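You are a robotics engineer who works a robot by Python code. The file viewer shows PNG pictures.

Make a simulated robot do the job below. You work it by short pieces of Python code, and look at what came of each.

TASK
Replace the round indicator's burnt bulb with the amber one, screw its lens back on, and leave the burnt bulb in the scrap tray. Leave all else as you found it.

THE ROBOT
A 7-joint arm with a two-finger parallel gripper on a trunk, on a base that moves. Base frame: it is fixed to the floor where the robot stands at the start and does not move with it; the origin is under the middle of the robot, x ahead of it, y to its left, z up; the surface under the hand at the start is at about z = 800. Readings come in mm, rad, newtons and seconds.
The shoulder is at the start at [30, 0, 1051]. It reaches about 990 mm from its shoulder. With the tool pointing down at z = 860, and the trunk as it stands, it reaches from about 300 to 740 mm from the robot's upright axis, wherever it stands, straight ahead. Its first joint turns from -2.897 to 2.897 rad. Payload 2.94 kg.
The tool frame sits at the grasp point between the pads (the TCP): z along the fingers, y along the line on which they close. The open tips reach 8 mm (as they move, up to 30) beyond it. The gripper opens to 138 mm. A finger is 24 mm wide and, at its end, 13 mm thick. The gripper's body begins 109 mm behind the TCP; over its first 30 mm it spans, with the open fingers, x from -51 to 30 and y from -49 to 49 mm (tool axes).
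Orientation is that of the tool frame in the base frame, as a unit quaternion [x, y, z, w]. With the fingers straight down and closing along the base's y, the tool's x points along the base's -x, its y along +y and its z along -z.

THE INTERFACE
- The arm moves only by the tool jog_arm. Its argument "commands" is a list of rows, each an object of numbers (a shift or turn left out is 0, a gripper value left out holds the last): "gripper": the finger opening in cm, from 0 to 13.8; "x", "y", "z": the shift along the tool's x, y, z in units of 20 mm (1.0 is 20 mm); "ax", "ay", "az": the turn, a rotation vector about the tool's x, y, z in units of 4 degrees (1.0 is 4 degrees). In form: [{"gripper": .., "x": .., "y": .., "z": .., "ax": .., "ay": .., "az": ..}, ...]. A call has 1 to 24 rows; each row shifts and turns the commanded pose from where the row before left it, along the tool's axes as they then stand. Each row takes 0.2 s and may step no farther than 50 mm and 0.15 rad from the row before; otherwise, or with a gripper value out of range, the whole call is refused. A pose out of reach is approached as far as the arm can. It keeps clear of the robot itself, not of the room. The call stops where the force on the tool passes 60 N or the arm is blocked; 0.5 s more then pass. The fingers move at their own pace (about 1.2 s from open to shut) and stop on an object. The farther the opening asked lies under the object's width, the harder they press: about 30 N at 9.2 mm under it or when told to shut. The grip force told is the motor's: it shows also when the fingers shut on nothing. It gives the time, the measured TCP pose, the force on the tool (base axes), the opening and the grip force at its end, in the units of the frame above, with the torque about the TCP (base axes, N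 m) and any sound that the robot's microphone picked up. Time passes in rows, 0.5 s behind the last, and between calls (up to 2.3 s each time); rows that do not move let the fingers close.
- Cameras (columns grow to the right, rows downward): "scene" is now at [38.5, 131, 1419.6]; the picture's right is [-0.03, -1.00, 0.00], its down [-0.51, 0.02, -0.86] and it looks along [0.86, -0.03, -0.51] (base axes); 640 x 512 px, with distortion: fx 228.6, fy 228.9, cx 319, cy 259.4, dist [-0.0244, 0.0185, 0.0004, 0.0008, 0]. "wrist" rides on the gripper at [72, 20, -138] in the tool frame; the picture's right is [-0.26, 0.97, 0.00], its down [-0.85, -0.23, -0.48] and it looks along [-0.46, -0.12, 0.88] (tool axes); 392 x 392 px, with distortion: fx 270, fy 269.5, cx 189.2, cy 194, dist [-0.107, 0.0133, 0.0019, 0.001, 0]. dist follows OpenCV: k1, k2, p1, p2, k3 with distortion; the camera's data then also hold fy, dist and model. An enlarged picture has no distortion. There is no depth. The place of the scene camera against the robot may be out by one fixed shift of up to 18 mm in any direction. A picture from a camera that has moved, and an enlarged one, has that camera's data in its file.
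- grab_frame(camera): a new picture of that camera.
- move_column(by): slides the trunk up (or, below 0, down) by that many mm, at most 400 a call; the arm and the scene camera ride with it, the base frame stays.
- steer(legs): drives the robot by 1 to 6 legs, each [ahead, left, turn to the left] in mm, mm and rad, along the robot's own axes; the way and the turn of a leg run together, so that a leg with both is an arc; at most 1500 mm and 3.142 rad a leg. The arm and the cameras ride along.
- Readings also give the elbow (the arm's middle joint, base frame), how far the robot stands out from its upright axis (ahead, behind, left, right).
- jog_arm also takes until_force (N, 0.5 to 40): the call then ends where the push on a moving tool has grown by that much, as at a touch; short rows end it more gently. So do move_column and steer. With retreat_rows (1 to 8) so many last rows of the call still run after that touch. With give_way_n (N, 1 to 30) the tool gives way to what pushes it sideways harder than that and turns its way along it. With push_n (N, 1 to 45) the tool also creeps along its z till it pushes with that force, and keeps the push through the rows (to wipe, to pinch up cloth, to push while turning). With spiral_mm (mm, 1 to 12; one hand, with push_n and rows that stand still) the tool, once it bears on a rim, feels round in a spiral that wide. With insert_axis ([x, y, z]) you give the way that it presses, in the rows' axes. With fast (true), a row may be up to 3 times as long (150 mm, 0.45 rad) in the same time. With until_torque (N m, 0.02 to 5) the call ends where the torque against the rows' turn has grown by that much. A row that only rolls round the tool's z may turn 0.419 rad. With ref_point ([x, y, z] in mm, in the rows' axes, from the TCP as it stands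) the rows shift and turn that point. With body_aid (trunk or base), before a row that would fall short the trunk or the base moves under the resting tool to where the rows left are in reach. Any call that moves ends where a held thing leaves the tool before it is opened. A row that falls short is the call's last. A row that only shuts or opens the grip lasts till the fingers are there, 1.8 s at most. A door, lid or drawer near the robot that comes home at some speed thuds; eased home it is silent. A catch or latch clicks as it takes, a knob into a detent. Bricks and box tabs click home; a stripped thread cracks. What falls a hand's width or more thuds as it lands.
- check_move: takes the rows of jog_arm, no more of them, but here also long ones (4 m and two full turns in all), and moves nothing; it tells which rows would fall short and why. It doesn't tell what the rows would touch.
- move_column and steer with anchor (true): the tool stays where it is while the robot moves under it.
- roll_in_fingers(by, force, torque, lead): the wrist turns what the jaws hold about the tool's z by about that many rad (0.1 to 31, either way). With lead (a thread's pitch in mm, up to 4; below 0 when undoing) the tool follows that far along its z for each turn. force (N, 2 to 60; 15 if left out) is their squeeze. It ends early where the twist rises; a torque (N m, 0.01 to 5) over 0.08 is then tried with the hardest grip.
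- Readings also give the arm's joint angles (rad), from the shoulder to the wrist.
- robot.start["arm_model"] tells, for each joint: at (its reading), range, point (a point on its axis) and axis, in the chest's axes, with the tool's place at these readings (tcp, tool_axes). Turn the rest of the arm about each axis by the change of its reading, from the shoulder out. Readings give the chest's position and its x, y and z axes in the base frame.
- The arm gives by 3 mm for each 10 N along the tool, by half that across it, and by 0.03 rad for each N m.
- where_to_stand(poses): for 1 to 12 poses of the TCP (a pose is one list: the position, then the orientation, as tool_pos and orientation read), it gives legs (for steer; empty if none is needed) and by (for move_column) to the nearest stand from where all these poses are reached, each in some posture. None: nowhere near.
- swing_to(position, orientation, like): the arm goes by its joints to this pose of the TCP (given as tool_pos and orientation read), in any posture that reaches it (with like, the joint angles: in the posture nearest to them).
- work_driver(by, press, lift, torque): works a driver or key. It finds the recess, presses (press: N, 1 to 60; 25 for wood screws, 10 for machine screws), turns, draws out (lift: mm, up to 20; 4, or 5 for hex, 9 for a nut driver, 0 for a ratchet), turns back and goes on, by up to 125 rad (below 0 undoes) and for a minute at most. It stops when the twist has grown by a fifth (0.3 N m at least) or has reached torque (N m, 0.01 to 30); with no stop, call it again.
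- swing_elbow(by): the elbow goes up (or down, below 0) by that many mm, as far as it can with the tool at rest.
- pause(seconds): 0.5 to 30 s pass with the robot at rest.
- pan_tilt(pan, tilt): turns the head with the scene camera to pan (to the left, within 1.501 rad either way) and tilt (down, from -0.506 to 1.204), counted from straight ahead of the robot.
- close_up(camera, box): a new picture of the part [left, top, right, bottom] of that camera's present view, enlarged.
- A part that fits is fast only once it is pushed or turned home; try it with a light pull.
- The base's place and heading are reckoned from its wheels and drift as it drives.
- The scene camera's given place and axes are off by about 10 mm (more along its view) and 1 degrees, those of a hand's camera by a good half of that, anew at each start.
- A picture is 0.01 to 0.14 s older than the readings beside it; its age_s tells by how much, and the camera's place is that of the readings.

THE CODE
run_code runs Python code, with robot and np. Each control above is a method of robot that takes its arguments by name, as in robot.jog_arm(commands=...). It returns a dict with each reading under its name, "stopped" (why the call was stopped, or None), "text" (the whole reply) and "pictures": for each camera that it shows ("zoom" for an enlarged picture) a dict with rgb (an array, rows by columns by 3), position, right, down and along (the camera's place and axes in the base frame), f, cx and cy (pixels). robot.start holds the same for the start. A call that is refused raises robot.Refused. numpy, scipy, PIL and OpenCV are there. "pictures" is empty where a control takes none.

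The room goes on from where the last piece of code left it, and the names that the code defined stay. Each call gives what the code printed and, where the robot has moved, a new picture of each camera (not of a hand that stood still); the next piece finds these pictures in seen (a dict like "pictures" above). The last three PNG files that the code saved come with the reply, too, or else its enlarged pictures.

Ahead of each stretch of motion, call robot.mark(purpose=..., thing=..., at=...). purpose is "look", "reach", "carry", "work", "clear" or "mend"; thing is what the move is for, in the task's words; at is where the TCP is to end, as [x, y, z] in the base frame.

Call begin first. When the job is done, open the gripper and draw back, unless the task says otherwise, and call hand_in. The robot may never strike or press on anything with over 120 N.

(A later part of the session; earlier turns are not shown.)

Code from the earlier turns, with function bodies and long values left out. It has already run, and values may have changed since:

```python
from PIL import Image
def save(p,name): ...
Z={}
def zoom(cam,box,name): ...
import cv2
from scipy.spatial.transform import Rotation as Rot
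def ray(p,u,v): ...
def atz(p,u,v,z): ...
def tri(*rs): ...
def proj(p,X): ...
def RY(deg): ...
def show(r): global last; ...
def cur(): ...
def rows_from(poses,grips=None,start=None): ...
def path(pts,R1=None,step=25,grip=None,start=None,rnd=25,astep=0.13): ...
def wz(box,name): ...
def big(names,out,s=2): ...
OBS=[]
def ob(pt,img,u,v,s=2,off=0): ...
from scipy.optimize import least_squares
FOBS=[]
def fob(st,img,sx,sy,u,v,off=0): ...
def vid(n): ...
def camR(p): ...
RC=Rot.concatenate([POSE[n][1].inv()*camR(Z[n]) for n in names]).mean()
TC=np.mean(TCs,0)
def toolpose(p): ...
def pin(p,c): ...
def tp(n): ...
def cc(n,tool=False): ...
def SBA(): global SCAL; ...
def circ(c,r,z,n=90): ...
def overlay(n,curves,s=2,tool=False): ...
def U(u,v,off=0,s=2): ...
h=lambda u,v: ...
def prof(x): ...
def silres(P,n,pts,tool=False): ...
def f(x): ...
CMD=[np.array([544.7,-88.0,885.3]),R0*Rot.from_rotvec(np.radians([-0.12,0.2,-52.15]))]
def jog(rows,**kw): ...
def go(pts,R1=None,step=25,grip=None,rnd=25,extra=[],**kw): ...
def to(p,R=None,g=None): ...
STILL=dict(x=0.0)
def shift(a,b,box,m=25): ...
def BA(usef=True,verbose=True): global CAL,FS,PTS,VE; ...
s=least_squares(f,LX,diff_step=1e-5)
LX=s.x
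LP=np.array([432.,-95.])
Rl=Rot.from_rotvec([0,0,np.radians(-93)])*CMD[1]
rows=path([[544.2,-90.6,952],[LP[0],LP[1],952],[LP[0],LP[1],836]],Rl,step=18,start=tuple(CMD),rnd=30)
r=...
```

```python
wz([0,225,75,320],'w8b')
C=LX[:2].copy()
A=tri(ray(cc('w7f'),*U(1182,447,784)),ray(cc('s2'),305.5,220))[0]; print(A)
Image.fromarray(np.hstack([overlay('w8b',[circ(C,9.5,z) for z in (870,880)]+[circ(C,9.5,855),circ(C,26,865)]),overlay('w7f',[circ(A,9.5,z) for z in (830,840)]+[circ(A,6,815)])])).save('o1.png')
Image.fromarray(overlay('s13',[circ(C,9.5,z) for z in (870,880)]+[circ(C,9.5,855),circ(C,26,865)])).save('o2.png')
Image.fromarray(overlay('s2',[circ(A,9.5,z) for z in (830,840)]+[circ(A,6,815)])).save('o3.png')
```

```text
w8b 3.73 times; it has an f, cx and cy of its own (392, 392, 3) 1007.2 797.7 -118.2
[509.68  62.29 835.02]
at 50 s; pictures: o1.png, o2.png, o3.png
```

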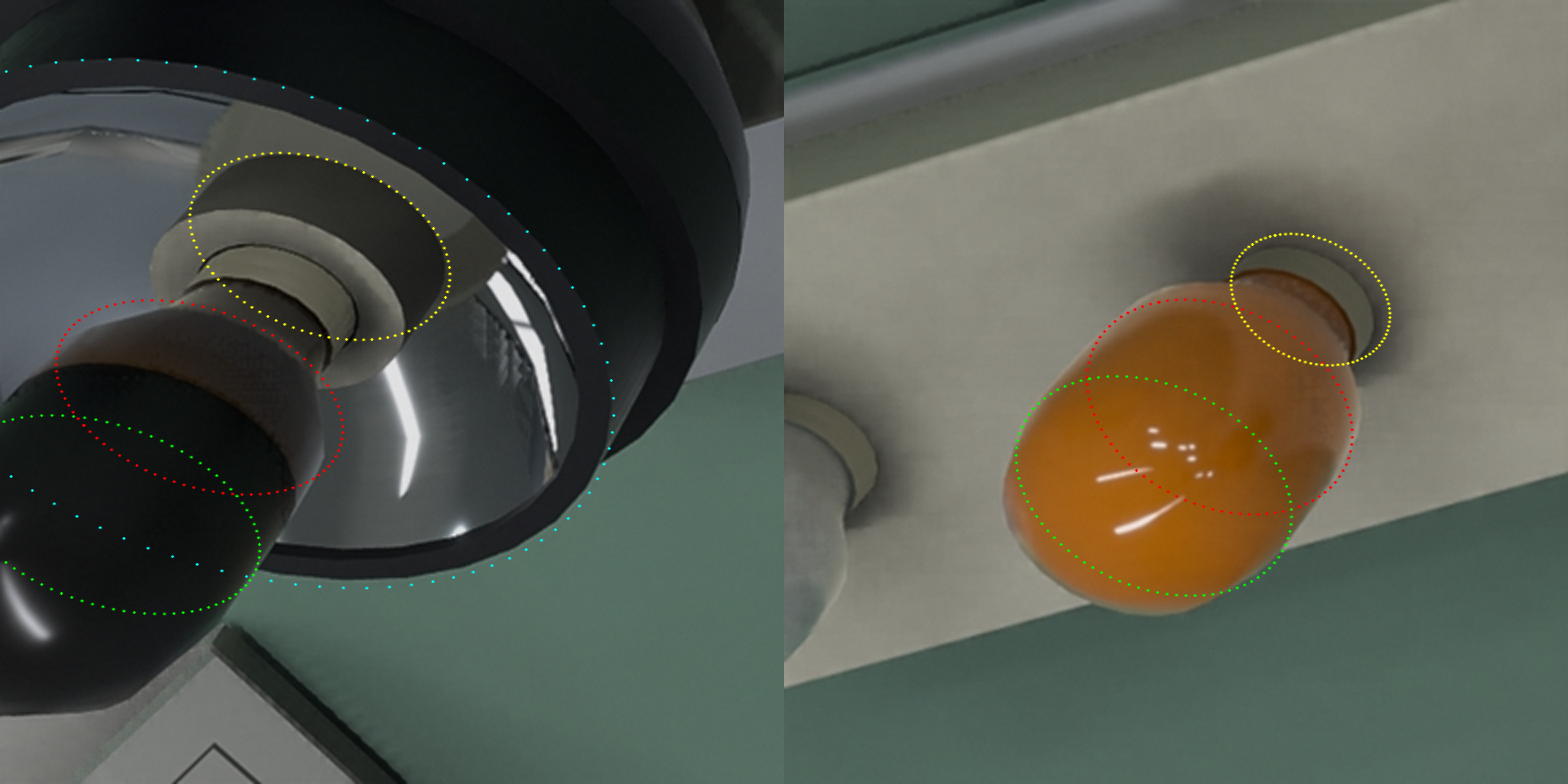

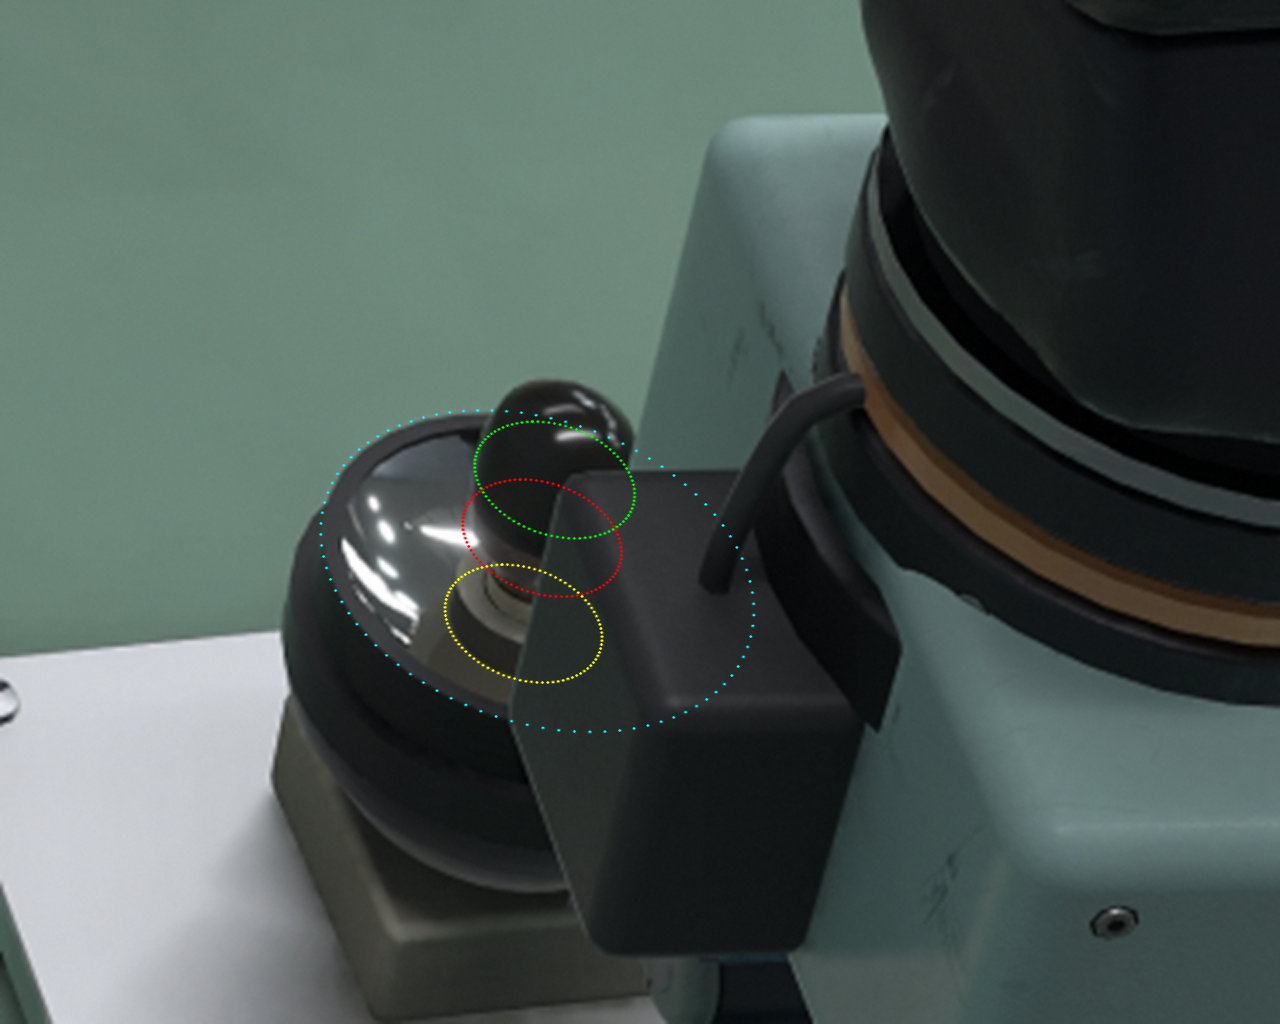

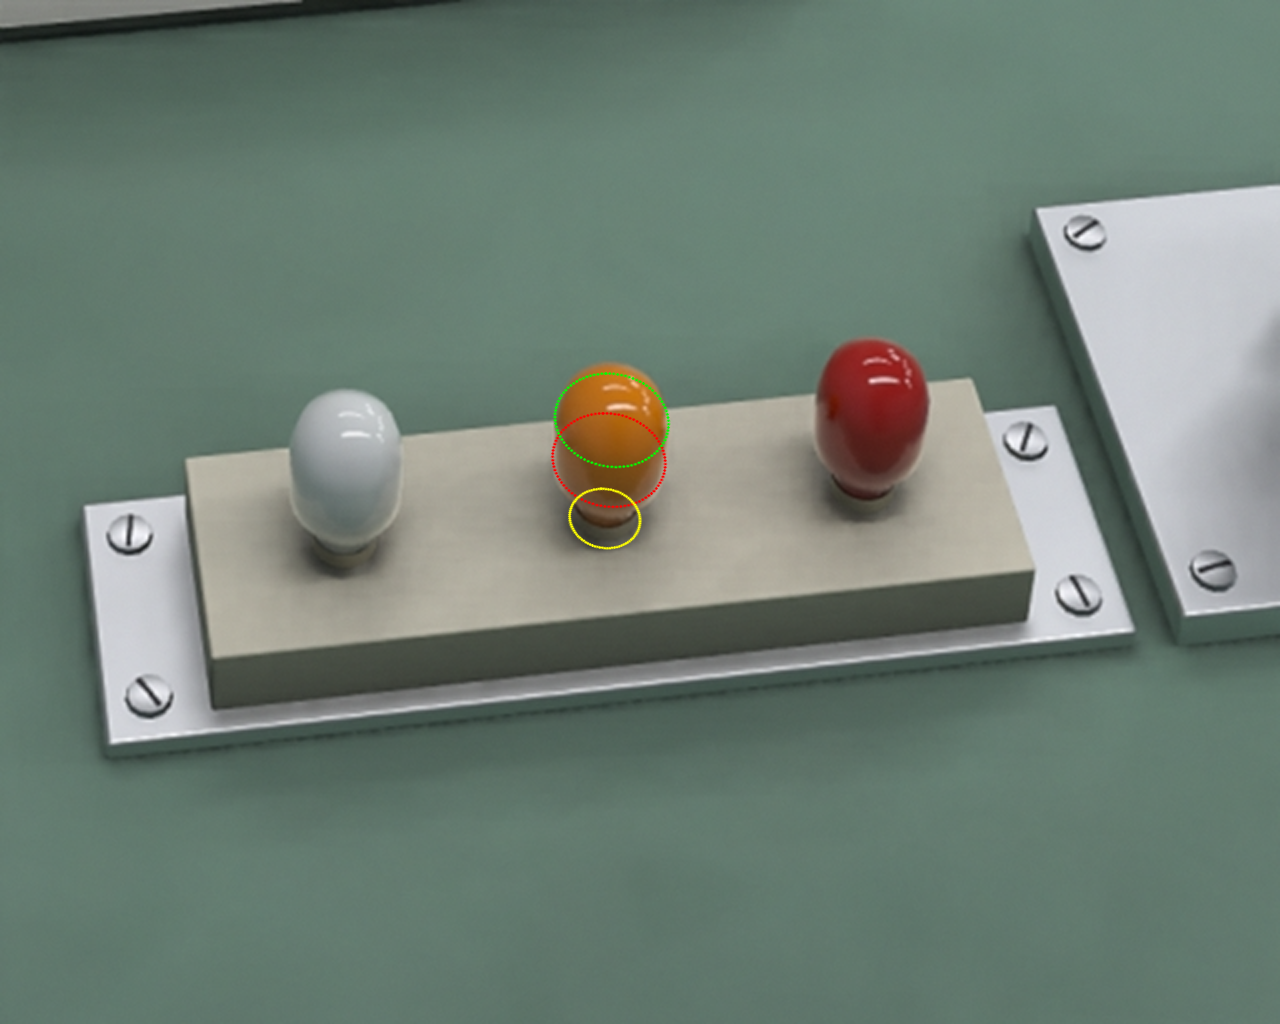

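```python
CMD[:]=[np.array([432.,-95.,831.6]),Rl]
robot.mark(purpose='clear',thing='lens',at=[432,-95,890])
st=tuple(CMD)
rows=to([432,-95,831.0],None,76)+[STILL]
rows+=rows_from([(np.array([432,-95,z]),Rl) for z in (838,856,880)],None,(np.array([432,-95,831.0]),Rl))
r=jog(rows)
robot.mark(purpose='reach',thing='burnt bulb',at=[544.1,-90.3,899.5])
rows=path([[440,-95,950],[544.1,-90.3,950],[544.1,-90.3,915]],RY(10),step=18,start=tuple(CMD),rnd=35)
for w in rows[2:]: w['gripper']=3.6
rows+=[dict(z=0.4),dict(z=0.25),dict(z=0.125)]
print(len(rows))
r=jog(rows)
wz([160,115,250,215],'w9a'); wz([20,30,150,230],'w9b'); wz([215,0,345,180],'w9c'); zoom('scene',[365,305,415,345],'s15')
Image.fromarray(overlay('w9a',[circ([0,0],9.5,z) for z in (20,)]+[circ([0,0],9.5,44.5),circ([0,0],26,34.5)],tool=True)).save('o1.png'); big(['w9b','w9c'],'o2.png')
```

```text
{'t': 51.5, 'stopped': None, 'tool_pos': [431.9, -93.3, 879.5], 'orientation': [-0.707, 0.708, -0.001, 0.007], 'contact_force': [0.3, 0.1, -0.5], 'wrist_torque': [0.01, 0.02, -0.03], 'finger_gap': 75.7, 'grasp_force': 0.0, 'joint angles': [0.717, 0.363, 0.559, 2.066, -0.26, 0.77, -1.571]}
    rot [  0.13  -0.89 -89.92]
    cmd [432. -95. 880.] [  0.25  -0.79 -89.78] F tool [-0.1  -0.29  0.5 ]
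18
{'t': 55.4, 'stopped': None, 'tool_pos': [544.6, -90.0, 899.6], 'orientation': [0.089, 0.996, 0.001, 0.001], 'contact_force': [-0.1, -0.3, -0.1], 'wrist_torque': [0.02, 0.0, 0.03], 'finger_gap': 35.6, 'grasp_force': 0.0, 'joint angles': [0.33, 0.545, 0.211, 1.637, -0.129, 0.97, 0.101]}
    rot [-0.11 -0.11 10.21]
    cmd [544.1 -90.3 899.5] [-0. -0. 10.] F tool [ 0.05 -0.31  0.1 ]
w9a 3.86 times; it has an f, cx and cy of its own (392, 392, 3) 1041.5 133.9 310.2
w9b 1.79 times; it has an f, cx and cy of its own (392, 392, 3) 483.0 398.0 324.6
w9c 1.94 times; it has an f, cx and cy of its own (392, 392, 3) 522.8 3.8 419.1
s15 12.69 times; it has an f, cx and cy of its own (512, 640, 3) 2901.7 -584.1 -578.6
at 55 s; pictures: scene, wrist, s15.png, o1.png, o2.png
```

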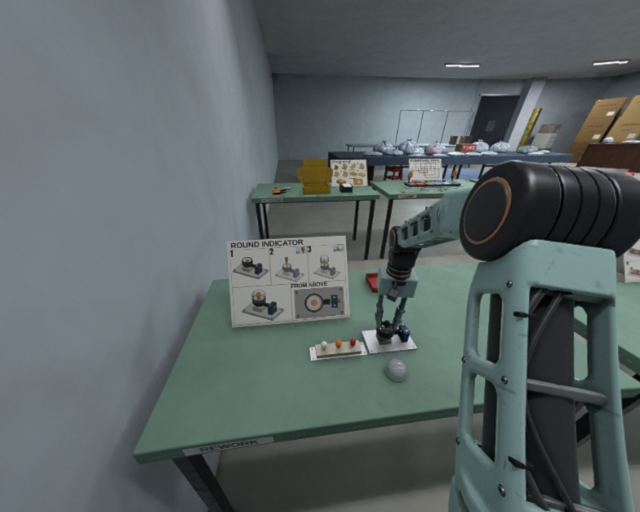

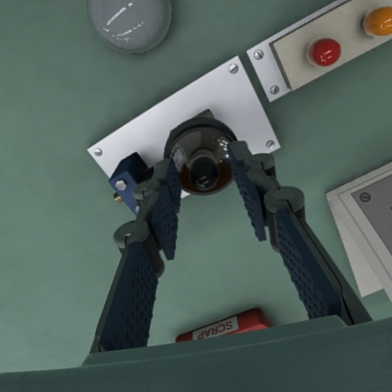

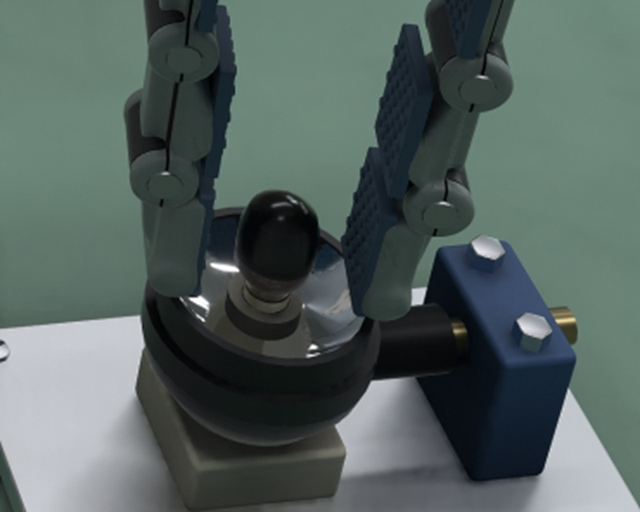

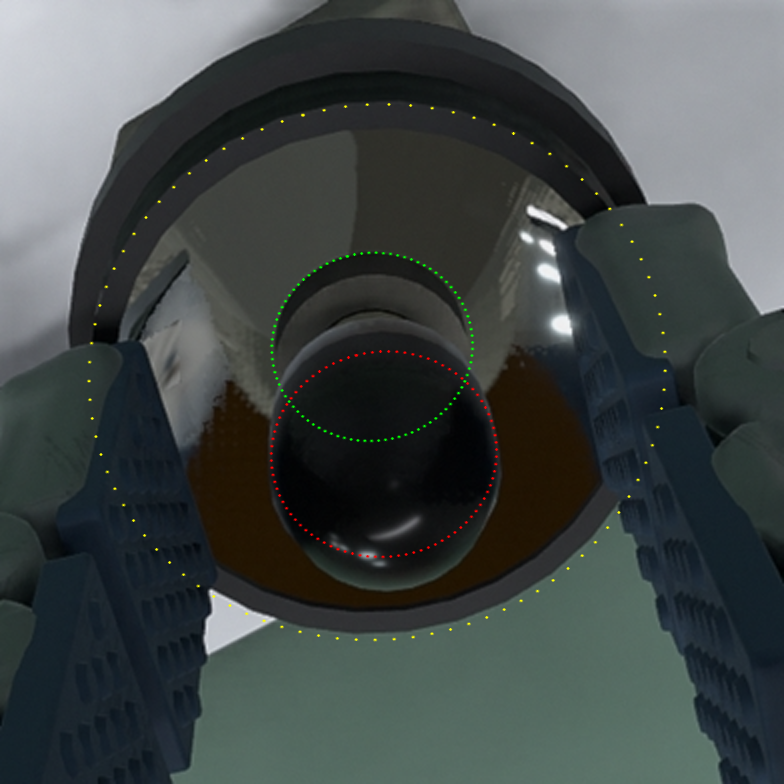

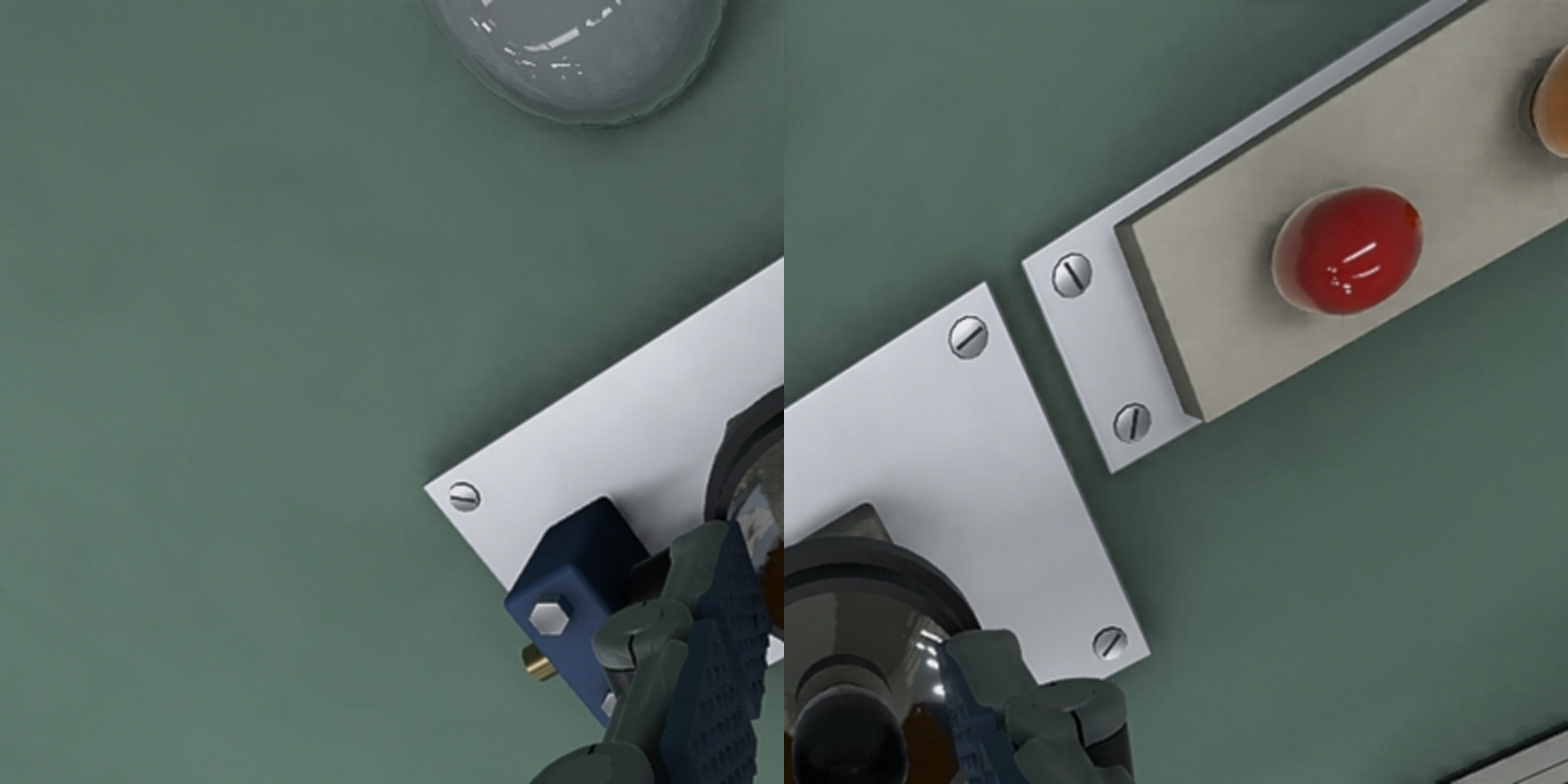

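```python
wz([340,0,392,52],'w9am'); wz([80,0,180,65],'w9lens'); zoom('scene',[372,350,422,390],'s16')
robot.mark(purpose='work',thing='burnt bulb',at=[544.1,-90.3,920])
r=jog([dict(gripper=1.25),STILL,STILL])
wz([160,115,250,215],'w10a')
r=jog([dict(z=-0.05)]*6+[dict(z=-0.1)]*3+[dict(z=-0.2)]*2,until_force=12)
wz([160,115,250,215],'w11a'); zoom('scene',[365,305,415,345],'s17'); big(['w10a','w11a'],'o1.png')
```

```text
w9am 5.56 times; it has an f, cx and cy of its own (392, 392, 3) 1502.5 -898.7 1242.8
w9lens 3.57 times; it has an f, cx and cy of its own (392, 392, 3) 964.7 426.0 812.6
s16 12.66 times; it has an f, cx and cy of its own (512, 640, 3) 2893.4 -671.5 -1149.2
{'t': 56.6, 'stopped': None, 'tool_pos': [544.6, -90.0, 899.7], 'orientation': [0.089, 0.996, 0.001, 0.002], 'contact_force': [0.3, -0.5, 0.4], 'wrist_torque': [0.0, 0.0, -0.02], 'finger_gap': 18.5, 'grasp_force': 15.1, 'joint angles': [0.33, 0.545, 0.211, 1.637, -0.131, 0.969, 0.101]}
    rot [-0.11 -0.23 10.21]
    cmd [544.1 -90.3 899.5] [-0. -0. 10.] F tool [-0.39 -0.44 -0.4 ]
w10a 3.86 times; it has an f, cx and cy of its own (392, 392, 3) 1041.5 133.9 310.2
{'t': 59.3, 'stopped': None, 'tool_pos': [544.7, -88.9, 918.9], 'orientation': [0.088, 0.996, 0.001, 0.002], 'contact_force': [0.3, 0.3, -1.1], 'wrist_torque': [0.02, -0.01, 0.02], 'finger_gap': 18.5, 'grasp_force': 14.6, 'joint angles': [0.33, 0.518, 0.213, 1.618, -0.122, 1.012, 0.098]}
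    rot [-0.11 -0.23 10.1 ]
    cmd [544.1 -90.3 919.5] [-0. -0. 10.] F tool [-0.24  0.35  1.1 ]
w11a 3.86 times; it has an f, cx and cy of its own (392, 392, 3) 1041.5 133.9 310.2
s17 12.69 times; it has an f, cx and cy of its own (512, 640, 3) 2901.7 -584.1 -578.6
at 59 s; pictures: scene, wrist, w11a.png, s17.png, o1.png
```

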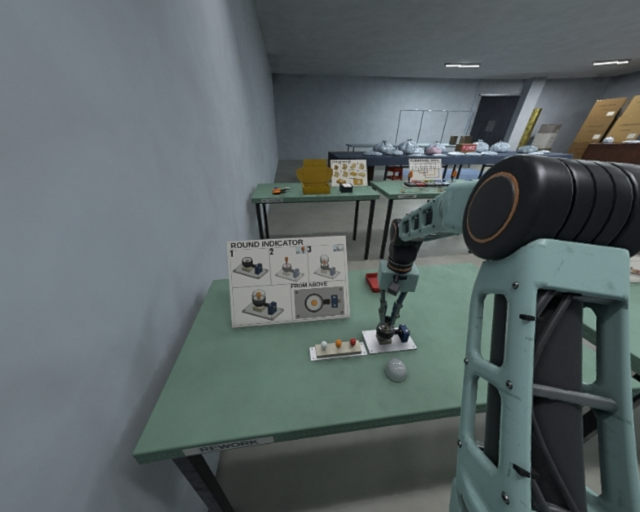

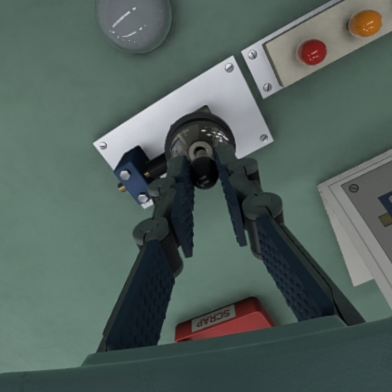

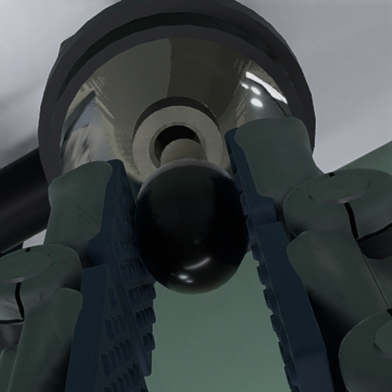

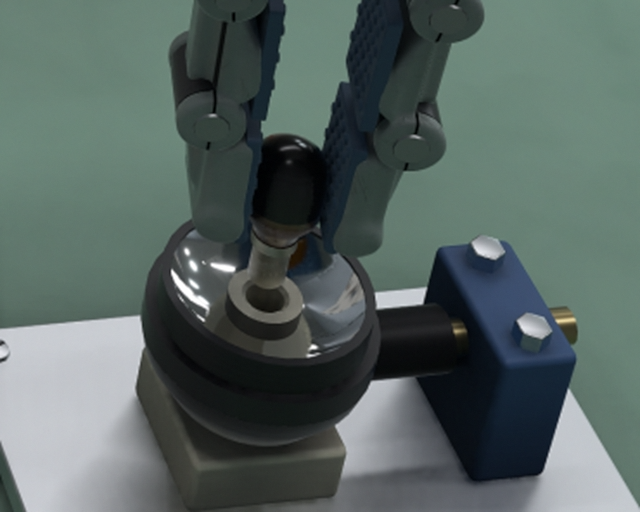

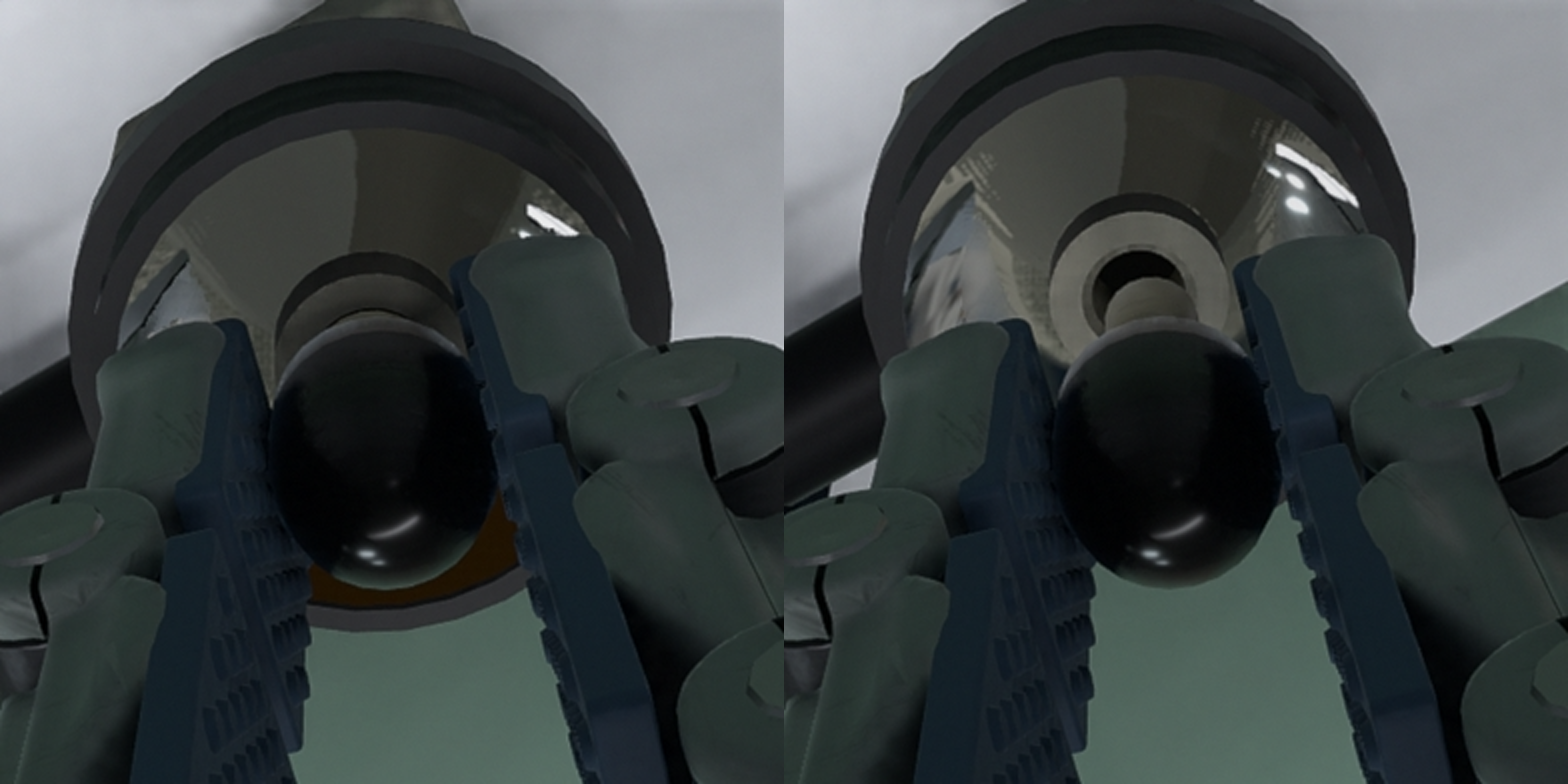

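```python
wz([338,0,392,54],'w11am'); wz([215,30,300,155],'w11b'); wz([80,120,170,215],'w11c'); wz([165,285,285,350],'w11tray'); wz([178,130,228,195],'w11d')
print('tray',[atz(cc('s5'),*a,827) for a in [(113,168),(412,147),(526,291),(192,320)]],[atz(cc('s5'),*a,800) for a in [(185,376),(510,349)]])
Rt=RY(11)*Rot.from_rotvec([0,np.radians(-45),0])
rows=path([[548,-91,958],[828,-172,925],[830,-172.5,850]],Rt,step=24,start=tuple(CMD),rnd=40)
print(len(rows),robot.check_move(commands=rows)['text'])
if 'every row' in robot.check_move(commands=rows)['text']:
    robot.mark(purpose='carry',thing='burnt bulb',at=[830,-172.5,842])
    r=jog(rows)
    zoom('scene',[352,252,415,302],'s18')
big(['w11b','w11c'],'o1.png'); big(['w11am','w11d'],'o2.png')
```

```text
w11am 5.38 times; it has an f, cx and cy of its own (392, 392, 3) 1452.9 -855.8 1201.8
w11b 2.88 times; it has an f, cx and cy of its own (392, 392, 3) 776.7 -11.0 504.8
w11c 4.01 times; it has an f, cx and cy of its own (392, 392, 3) 1082.5 460.0 306.3
w11tray 3.12 times; it has an f, cx and cy of its own (392, 392, 3) 842.2 78.5 -203.5
w11d 5.96 times; it has an f, cx and cy of its own (392, 392, 3) 1610.3 112.7 386.2
tray [array([ 899.2 , -104.56,  827.  ]), array([ 911.84, -238.48,  827.  ]), array([ 808.12, -251.59,  827.  ]), array([ 793.17, -113.54,  827.  ])] [array([ 791.9 , -113.83,  800.  ]), array([ 805.25, -249.34,  800.  ])]
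18 every row is in reach
{'t': 63.3, 'stopped': None, 'tool_pos': [830.3, -173.6, 850.1], 'orientation': [0.088, 0.92, -0.034, 0.38], 'contact_force': [-0.2, -0.7, -0.6], 'wrist_torque': [0.02, -0.05, 0.01], 'finger_gap': 18.5, 'grasp_force': 15.2, 'joint angles': [0.279, 1.0, 0.106, 1.19, -0.225, 0.173, 0.138]}
    rot [  4.   -44.75  10.36]
    cmd [ 830.  -172.5  850. ] [  4.32 -44.86  10.43] F tool [ 0.47 -0.73  0.38]
s18 10.12 times; it has an f, cx and cy of its own (512, 640, 3) 2313.0 -334.2 77.7
at 63 s; pictures: scene, wrist, s18.png, o1.png, o2.png
```

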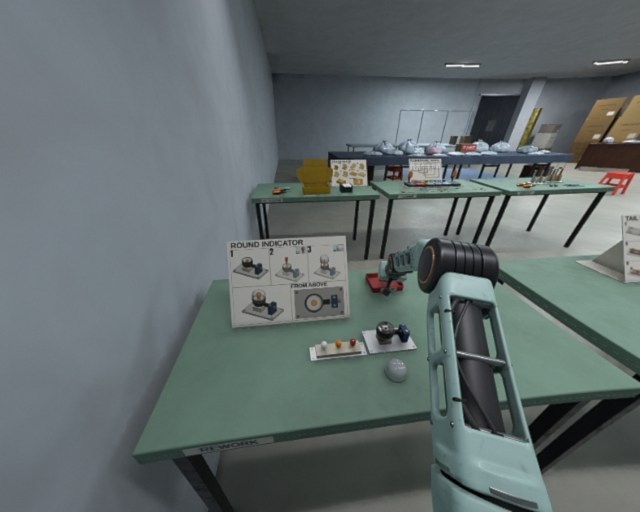

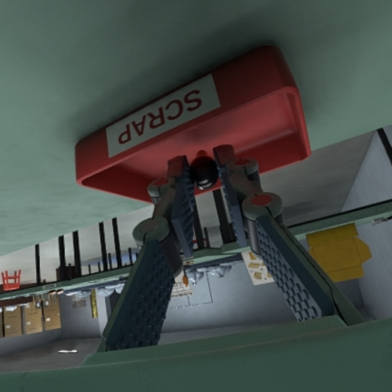

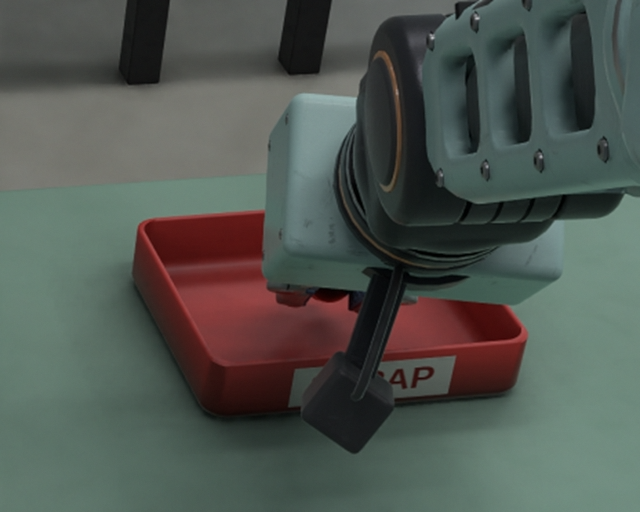

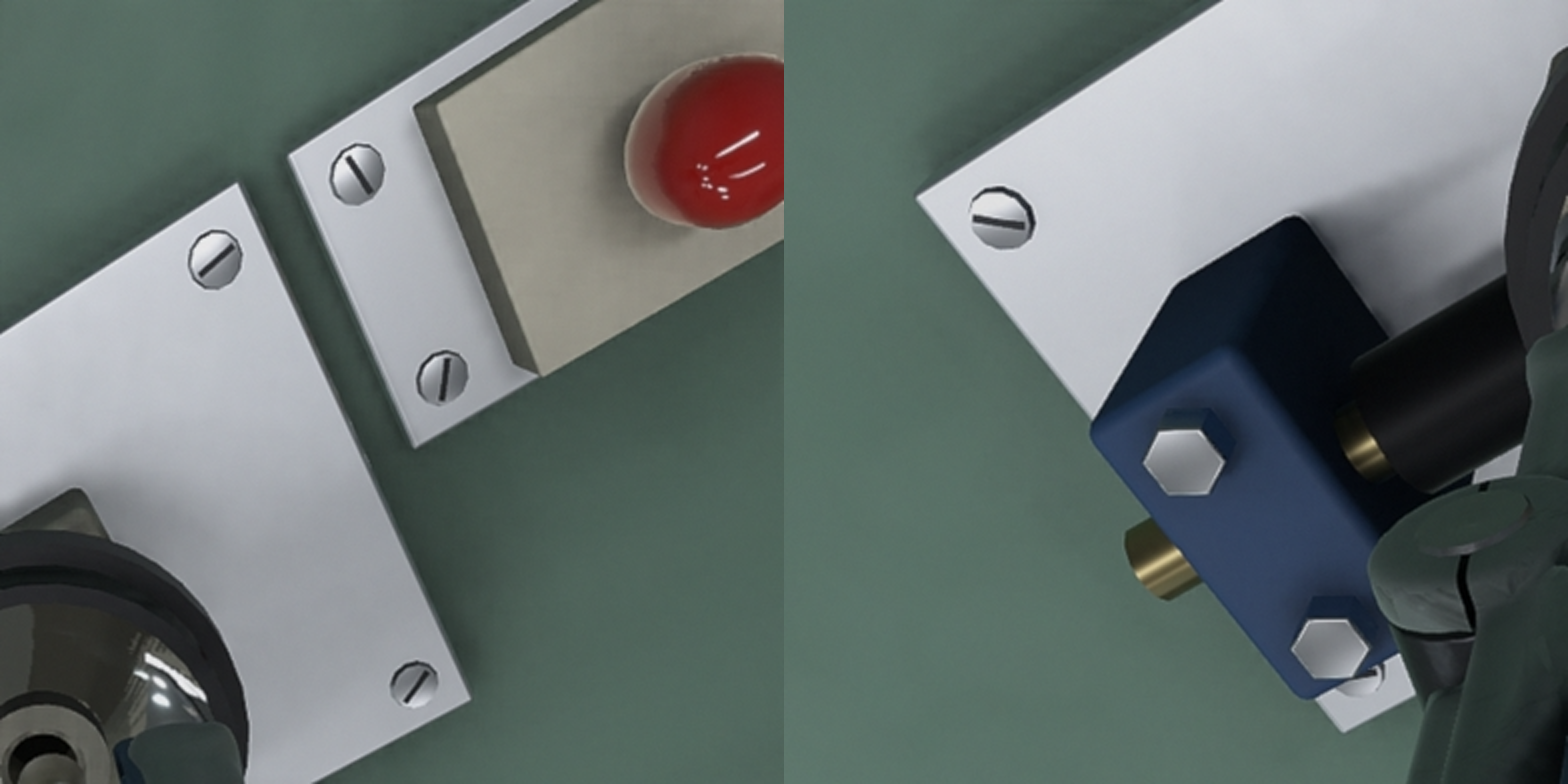

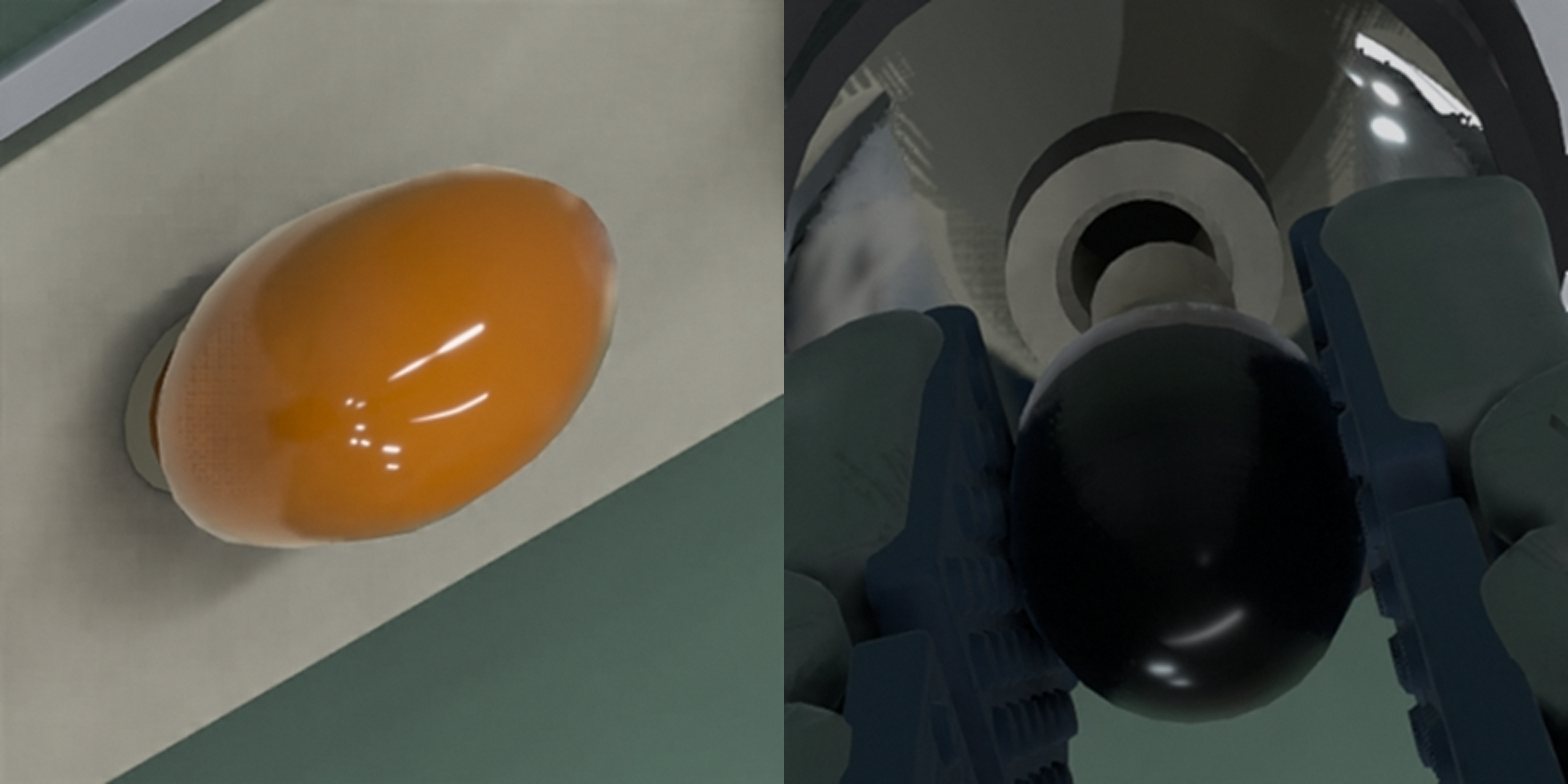

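```python
ob('NL','w11b',215,259); ob('FL','w11b',414,684); ob('cNL','w11b',238,183); ob('cFL','w11b',471,699); ob('rNR','w11b',357,174); ob('rFR','w11b',442,377)
ob('NR','w11c',1001,218,2,784); ob('cNR','w11c',916,198,2,784); ob('bN','w11c',1184,462,2,784); ob('bF','w11c',1330,648,2,784); ob('cFR','w11c',1343,733,2,784)
BA(verbose=False); SBA()
A,e=tri(ray(cc('w7f'),*U(1182,447,784)),ray(cc('s2'),305.5,220),ray(cc('w11am'),*U(388,355))); print('amber',A,e)
print('socket',atz(cc('w11d'),*U(1145,271,784),860))
r=go([[830,-172.5,842]],step=2.5,until_force=2.5)
zoom('scene',[352,252,415,302],'s19')
robot.mark(purpose='clear',thing='burnt bulb',at=[800,-167,895])
p0=CMD[0].copy()
rows=[dict(gripper=3.6),STILL]+rows_from([(p0+np.array([-30,5.8,53])*k,CMD[1]) for k in (0.18,0.55,1)],None,tuple(CMD))
r=jog(rows)
wz([90,20,320,200],'w12a')
```

```text
cost 97.36481152004603 dof 163 cal [ 0.3  -9.72 -0.49 -0.66 -0.17 -0.01] sd [0.32 0.19 0.71 0.06 0.06 0.06]
{'w1': array([-0.03, -0.13, -0.12,  0.06,  0.01,  0.04]), 'w11': array([-0.01,  0.06, -0.18, -0.  , -0.02,  0.  ]), 'w2': array([ 0.14, -0.54, -0.7 ,  0.03,  0.08,  0.04]), 'w3': array([-0.07,  0.54,  0.21, -0.05,  0.04, -0.07]), 'w4': array([-0.89,  0.29,  0.44,  0.04, -0.07,  0.03]), 'w5': array([-0.1 ,  0.24,  0.49, -0.03, -0.05, -0.06]), 'w7': array([ 0.97, -0.45, -0.14, -0.02,  0.  ,  0.04])}
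scene [ 3.85  9.   -3.82  0.07  0.11 -0.25] 20.913806096890518
amber [509.53  62.59 835.19] [0.29, 0.49, 0.48]
socket [543.98 -90.21 860.  ]
{'t': 64.8, 'stopped': None, 'tool_pos': [830.2, -170.4, 842.8], 'orientation': [0.088, 0.92, -0.035, 0.381], 'contact_force': [-0.4, -0.7, -0.3], 'wrist_torque': [-0.01, -0.02, 0.02], 'finger_gap': 18.5, 'grasp_force': 14.2, 'joint angles': [0.272, 1.012, 0.098, 1.189, -0.223, 0.162, 0.143]}
    rot [  4.12 -44.85  10.36]
    cmd [ 830.  -172.5  842. ] [  4.32 -44.86  10.43] F tool [ 0.4  -0.76  0.03]
s19 10.12 times; it has an f, cx and cy of its own (512, 640, 3) 2313.0 -334.2 77.7
{'t': 66.5, 'stopped': None, 'tool_pos': [801.4, -167.2, 894.6], 'orientation': [0.088, 0.92, -0.035, 0.381], 'contact_force': [0.1, 0.1, -0.7], 'wrist_torque': [0.04, 0.02, 0.02], 'finger_gap': 35.7, 'grasp_force': 0.0, 'joint angles': [0.288, 0.846, 0.106, 1.349, -0.216, 0.168, 0.141]}
    rot [  4.12 -44.85  10.36]
    cmd [ 800.  -166.7  895. ] [  4.32 -44.86  10.43] F tool [0.44 0.12 0.55]
w12a 1.58 times; it has an f, cx and cy of its own (392, 392, 3) 427.3 168.3 340.7
at 66 s; pictures: scene, wrist, s19.png, w12a.png
```

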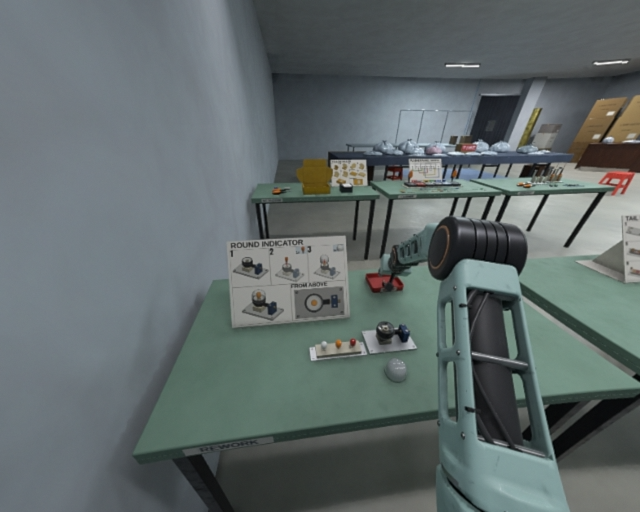

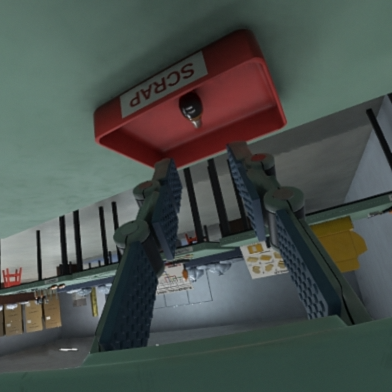

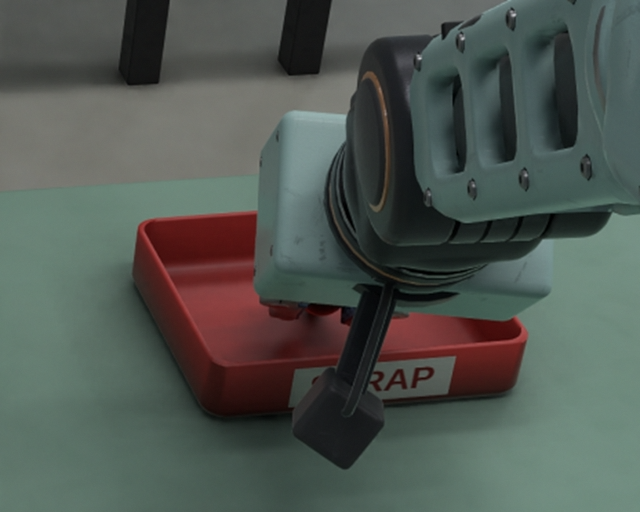

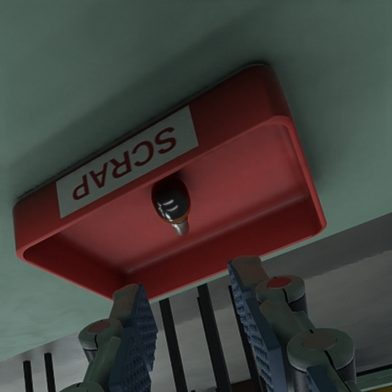

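```python
robot.mark(purpose='reach',thing='amber bulb',at=[509.6,62.5,854.5])
rows=path([[590,-115,985],[509.6,62.5,935],[509.6,62.5,862]],RY(-85),step=27,start=tuple(CMD),rnd=45)
# finish the turn of the hand before the last descent
p,R=CMD; P=[]
for w in rows:
    p=p+R.apply([20*w[k] for k in 'xyz']); R=R*Rot.from_rotvec(np.radians([4*w[k] for k in ('ax','ay','az')])); P.append(p)
rv=(CMD[1].inv()*RY(-85)).as_rotvec(); n=len(P)-3
poses=[(q,CMD[1]*Rot.from_rotvec(rv*min(1,(i+0.5)/(n-0.5)))) for i,q in enumerate(P)]+[(np.array([509.6,62.5,856.5]),RY(-85)),(np.array([509.6,62.5,854.5]),RY(-85))]
rows=rows_from(poses,None,tuple(CMD)); t=robot.check_move(commands=rows)['text']; print(len(rows),t)
for q,R in poses[::2]: print(q,q+R.apply([85,10,-140]),q+R.apply([0,70,-140]),q+R.apply([-60,0,-140]))
if 'every row' in t:
    r=jog(rows)
    wz([160,115,250,215],'w13a'); zoom('scene',[305,315,375,371],'s20')
    cs=[circ([0,0],9.5,20),circ([0,0],5,39.5)]
    Image.fromarray(np.hstack([overlay('w9a',cs,tool=True),overlay('w13a',cs,tool=True)])).save('o1.png')
```

```text
22 every row is in reach
[ 788.45 -163.86  899.95] [ 633.27 -130.44  941.55] [702.61 -78.72 999.37] [ 735.43 -153.38 1042.36]
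[ 742.23 -152.48  919.76] [ 587.28 -145.81  973.33] [ 649.66  -78.   1021.66] [ 699.53 -141.91 1065.58]
[ 696.02 -141.1   939.56] [ 547.37 -159.73 1006.52] [ 599.11  -78.15 1045.14] [ 663.65 -128.26 1087.85]
[ 649.8  -129.72  959.37] [ 513.25 -171.   1040.46] [ 551.17  -78.61 1069.64] [ 627.3  -112.55 1109.03]
[ 604.21 -113.92  976.46] [ 484.96 -174.1  1071.77] [ 506.54  -74.39 1092.2 ] [ 590.63  -90.56 1126.36]
[571.99 -75.23 973.8 ] [ 474.42 -149.67 1082.73] [ 477.91  -46.48 1095.55] [ 565.96  -44.12 1122.78]
[551.38 -29.75 960.99] [ 478.84 -113.11 1082.28] [ 463.38  -10.44 1088.98] [ 551.18   10.31 1107.94]
[530.78  15.74 948.17] [ 485.4   -70.8  1079.99] [ 451.02   27.37 1082.35] [ 534.39   65.5  1092.08]
[512.42  56.27 925.2 ] [ 495.05  -27.54 1065.2 ] [ 442.69   62.37 1065.2 ] [ 517.65  116.04 1065.2 ]
[509.6   62.5  874.89] [ 492.23  -21.3  1014.89] [ 439.87   68.6  1014.89] [ 514.83  122.27 1014.89]
[509.6  62.5 856.5] [492.23 -21.3  996.5 ] [439.87  68.6  996.5 ] [514.83 122.27 996.5 ]
{'t': 71.1, 'stopped': None, 'tool_pos': [509.3, 61.7, 854.7], 'orientation': [-0.676, 0.737, -0.002, -0.001], 'contact_force': [-0.4, -0.1, 0.1], 'wrist_torque': [-0.04, 0.0, -0.01], 'finger_gap': 35.7, 'grasp_force': 0.0, 'joint angles': [0.49, 0.681, 0.831, 1.822, -0.627, 0.922, -0.86]}
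    rot [  0.25   0.13 -85.06]
    cmd [509.6  62.5 854.5] [  0.  -0. -85.] F tool [ 0.13  0.39 -0.1 ]
w13a 3.86 times; it has an f, cx and cy of its own (392, 392, 3) 1041.5 133.9 310.2
s20 9.08 times; it has an f, cx and cy of its own (512, 640, 3) 2075.8 128.9 -504.7
at 71 s; pictures: scene, wrist, w13a.png, s20.png, o1.png
```

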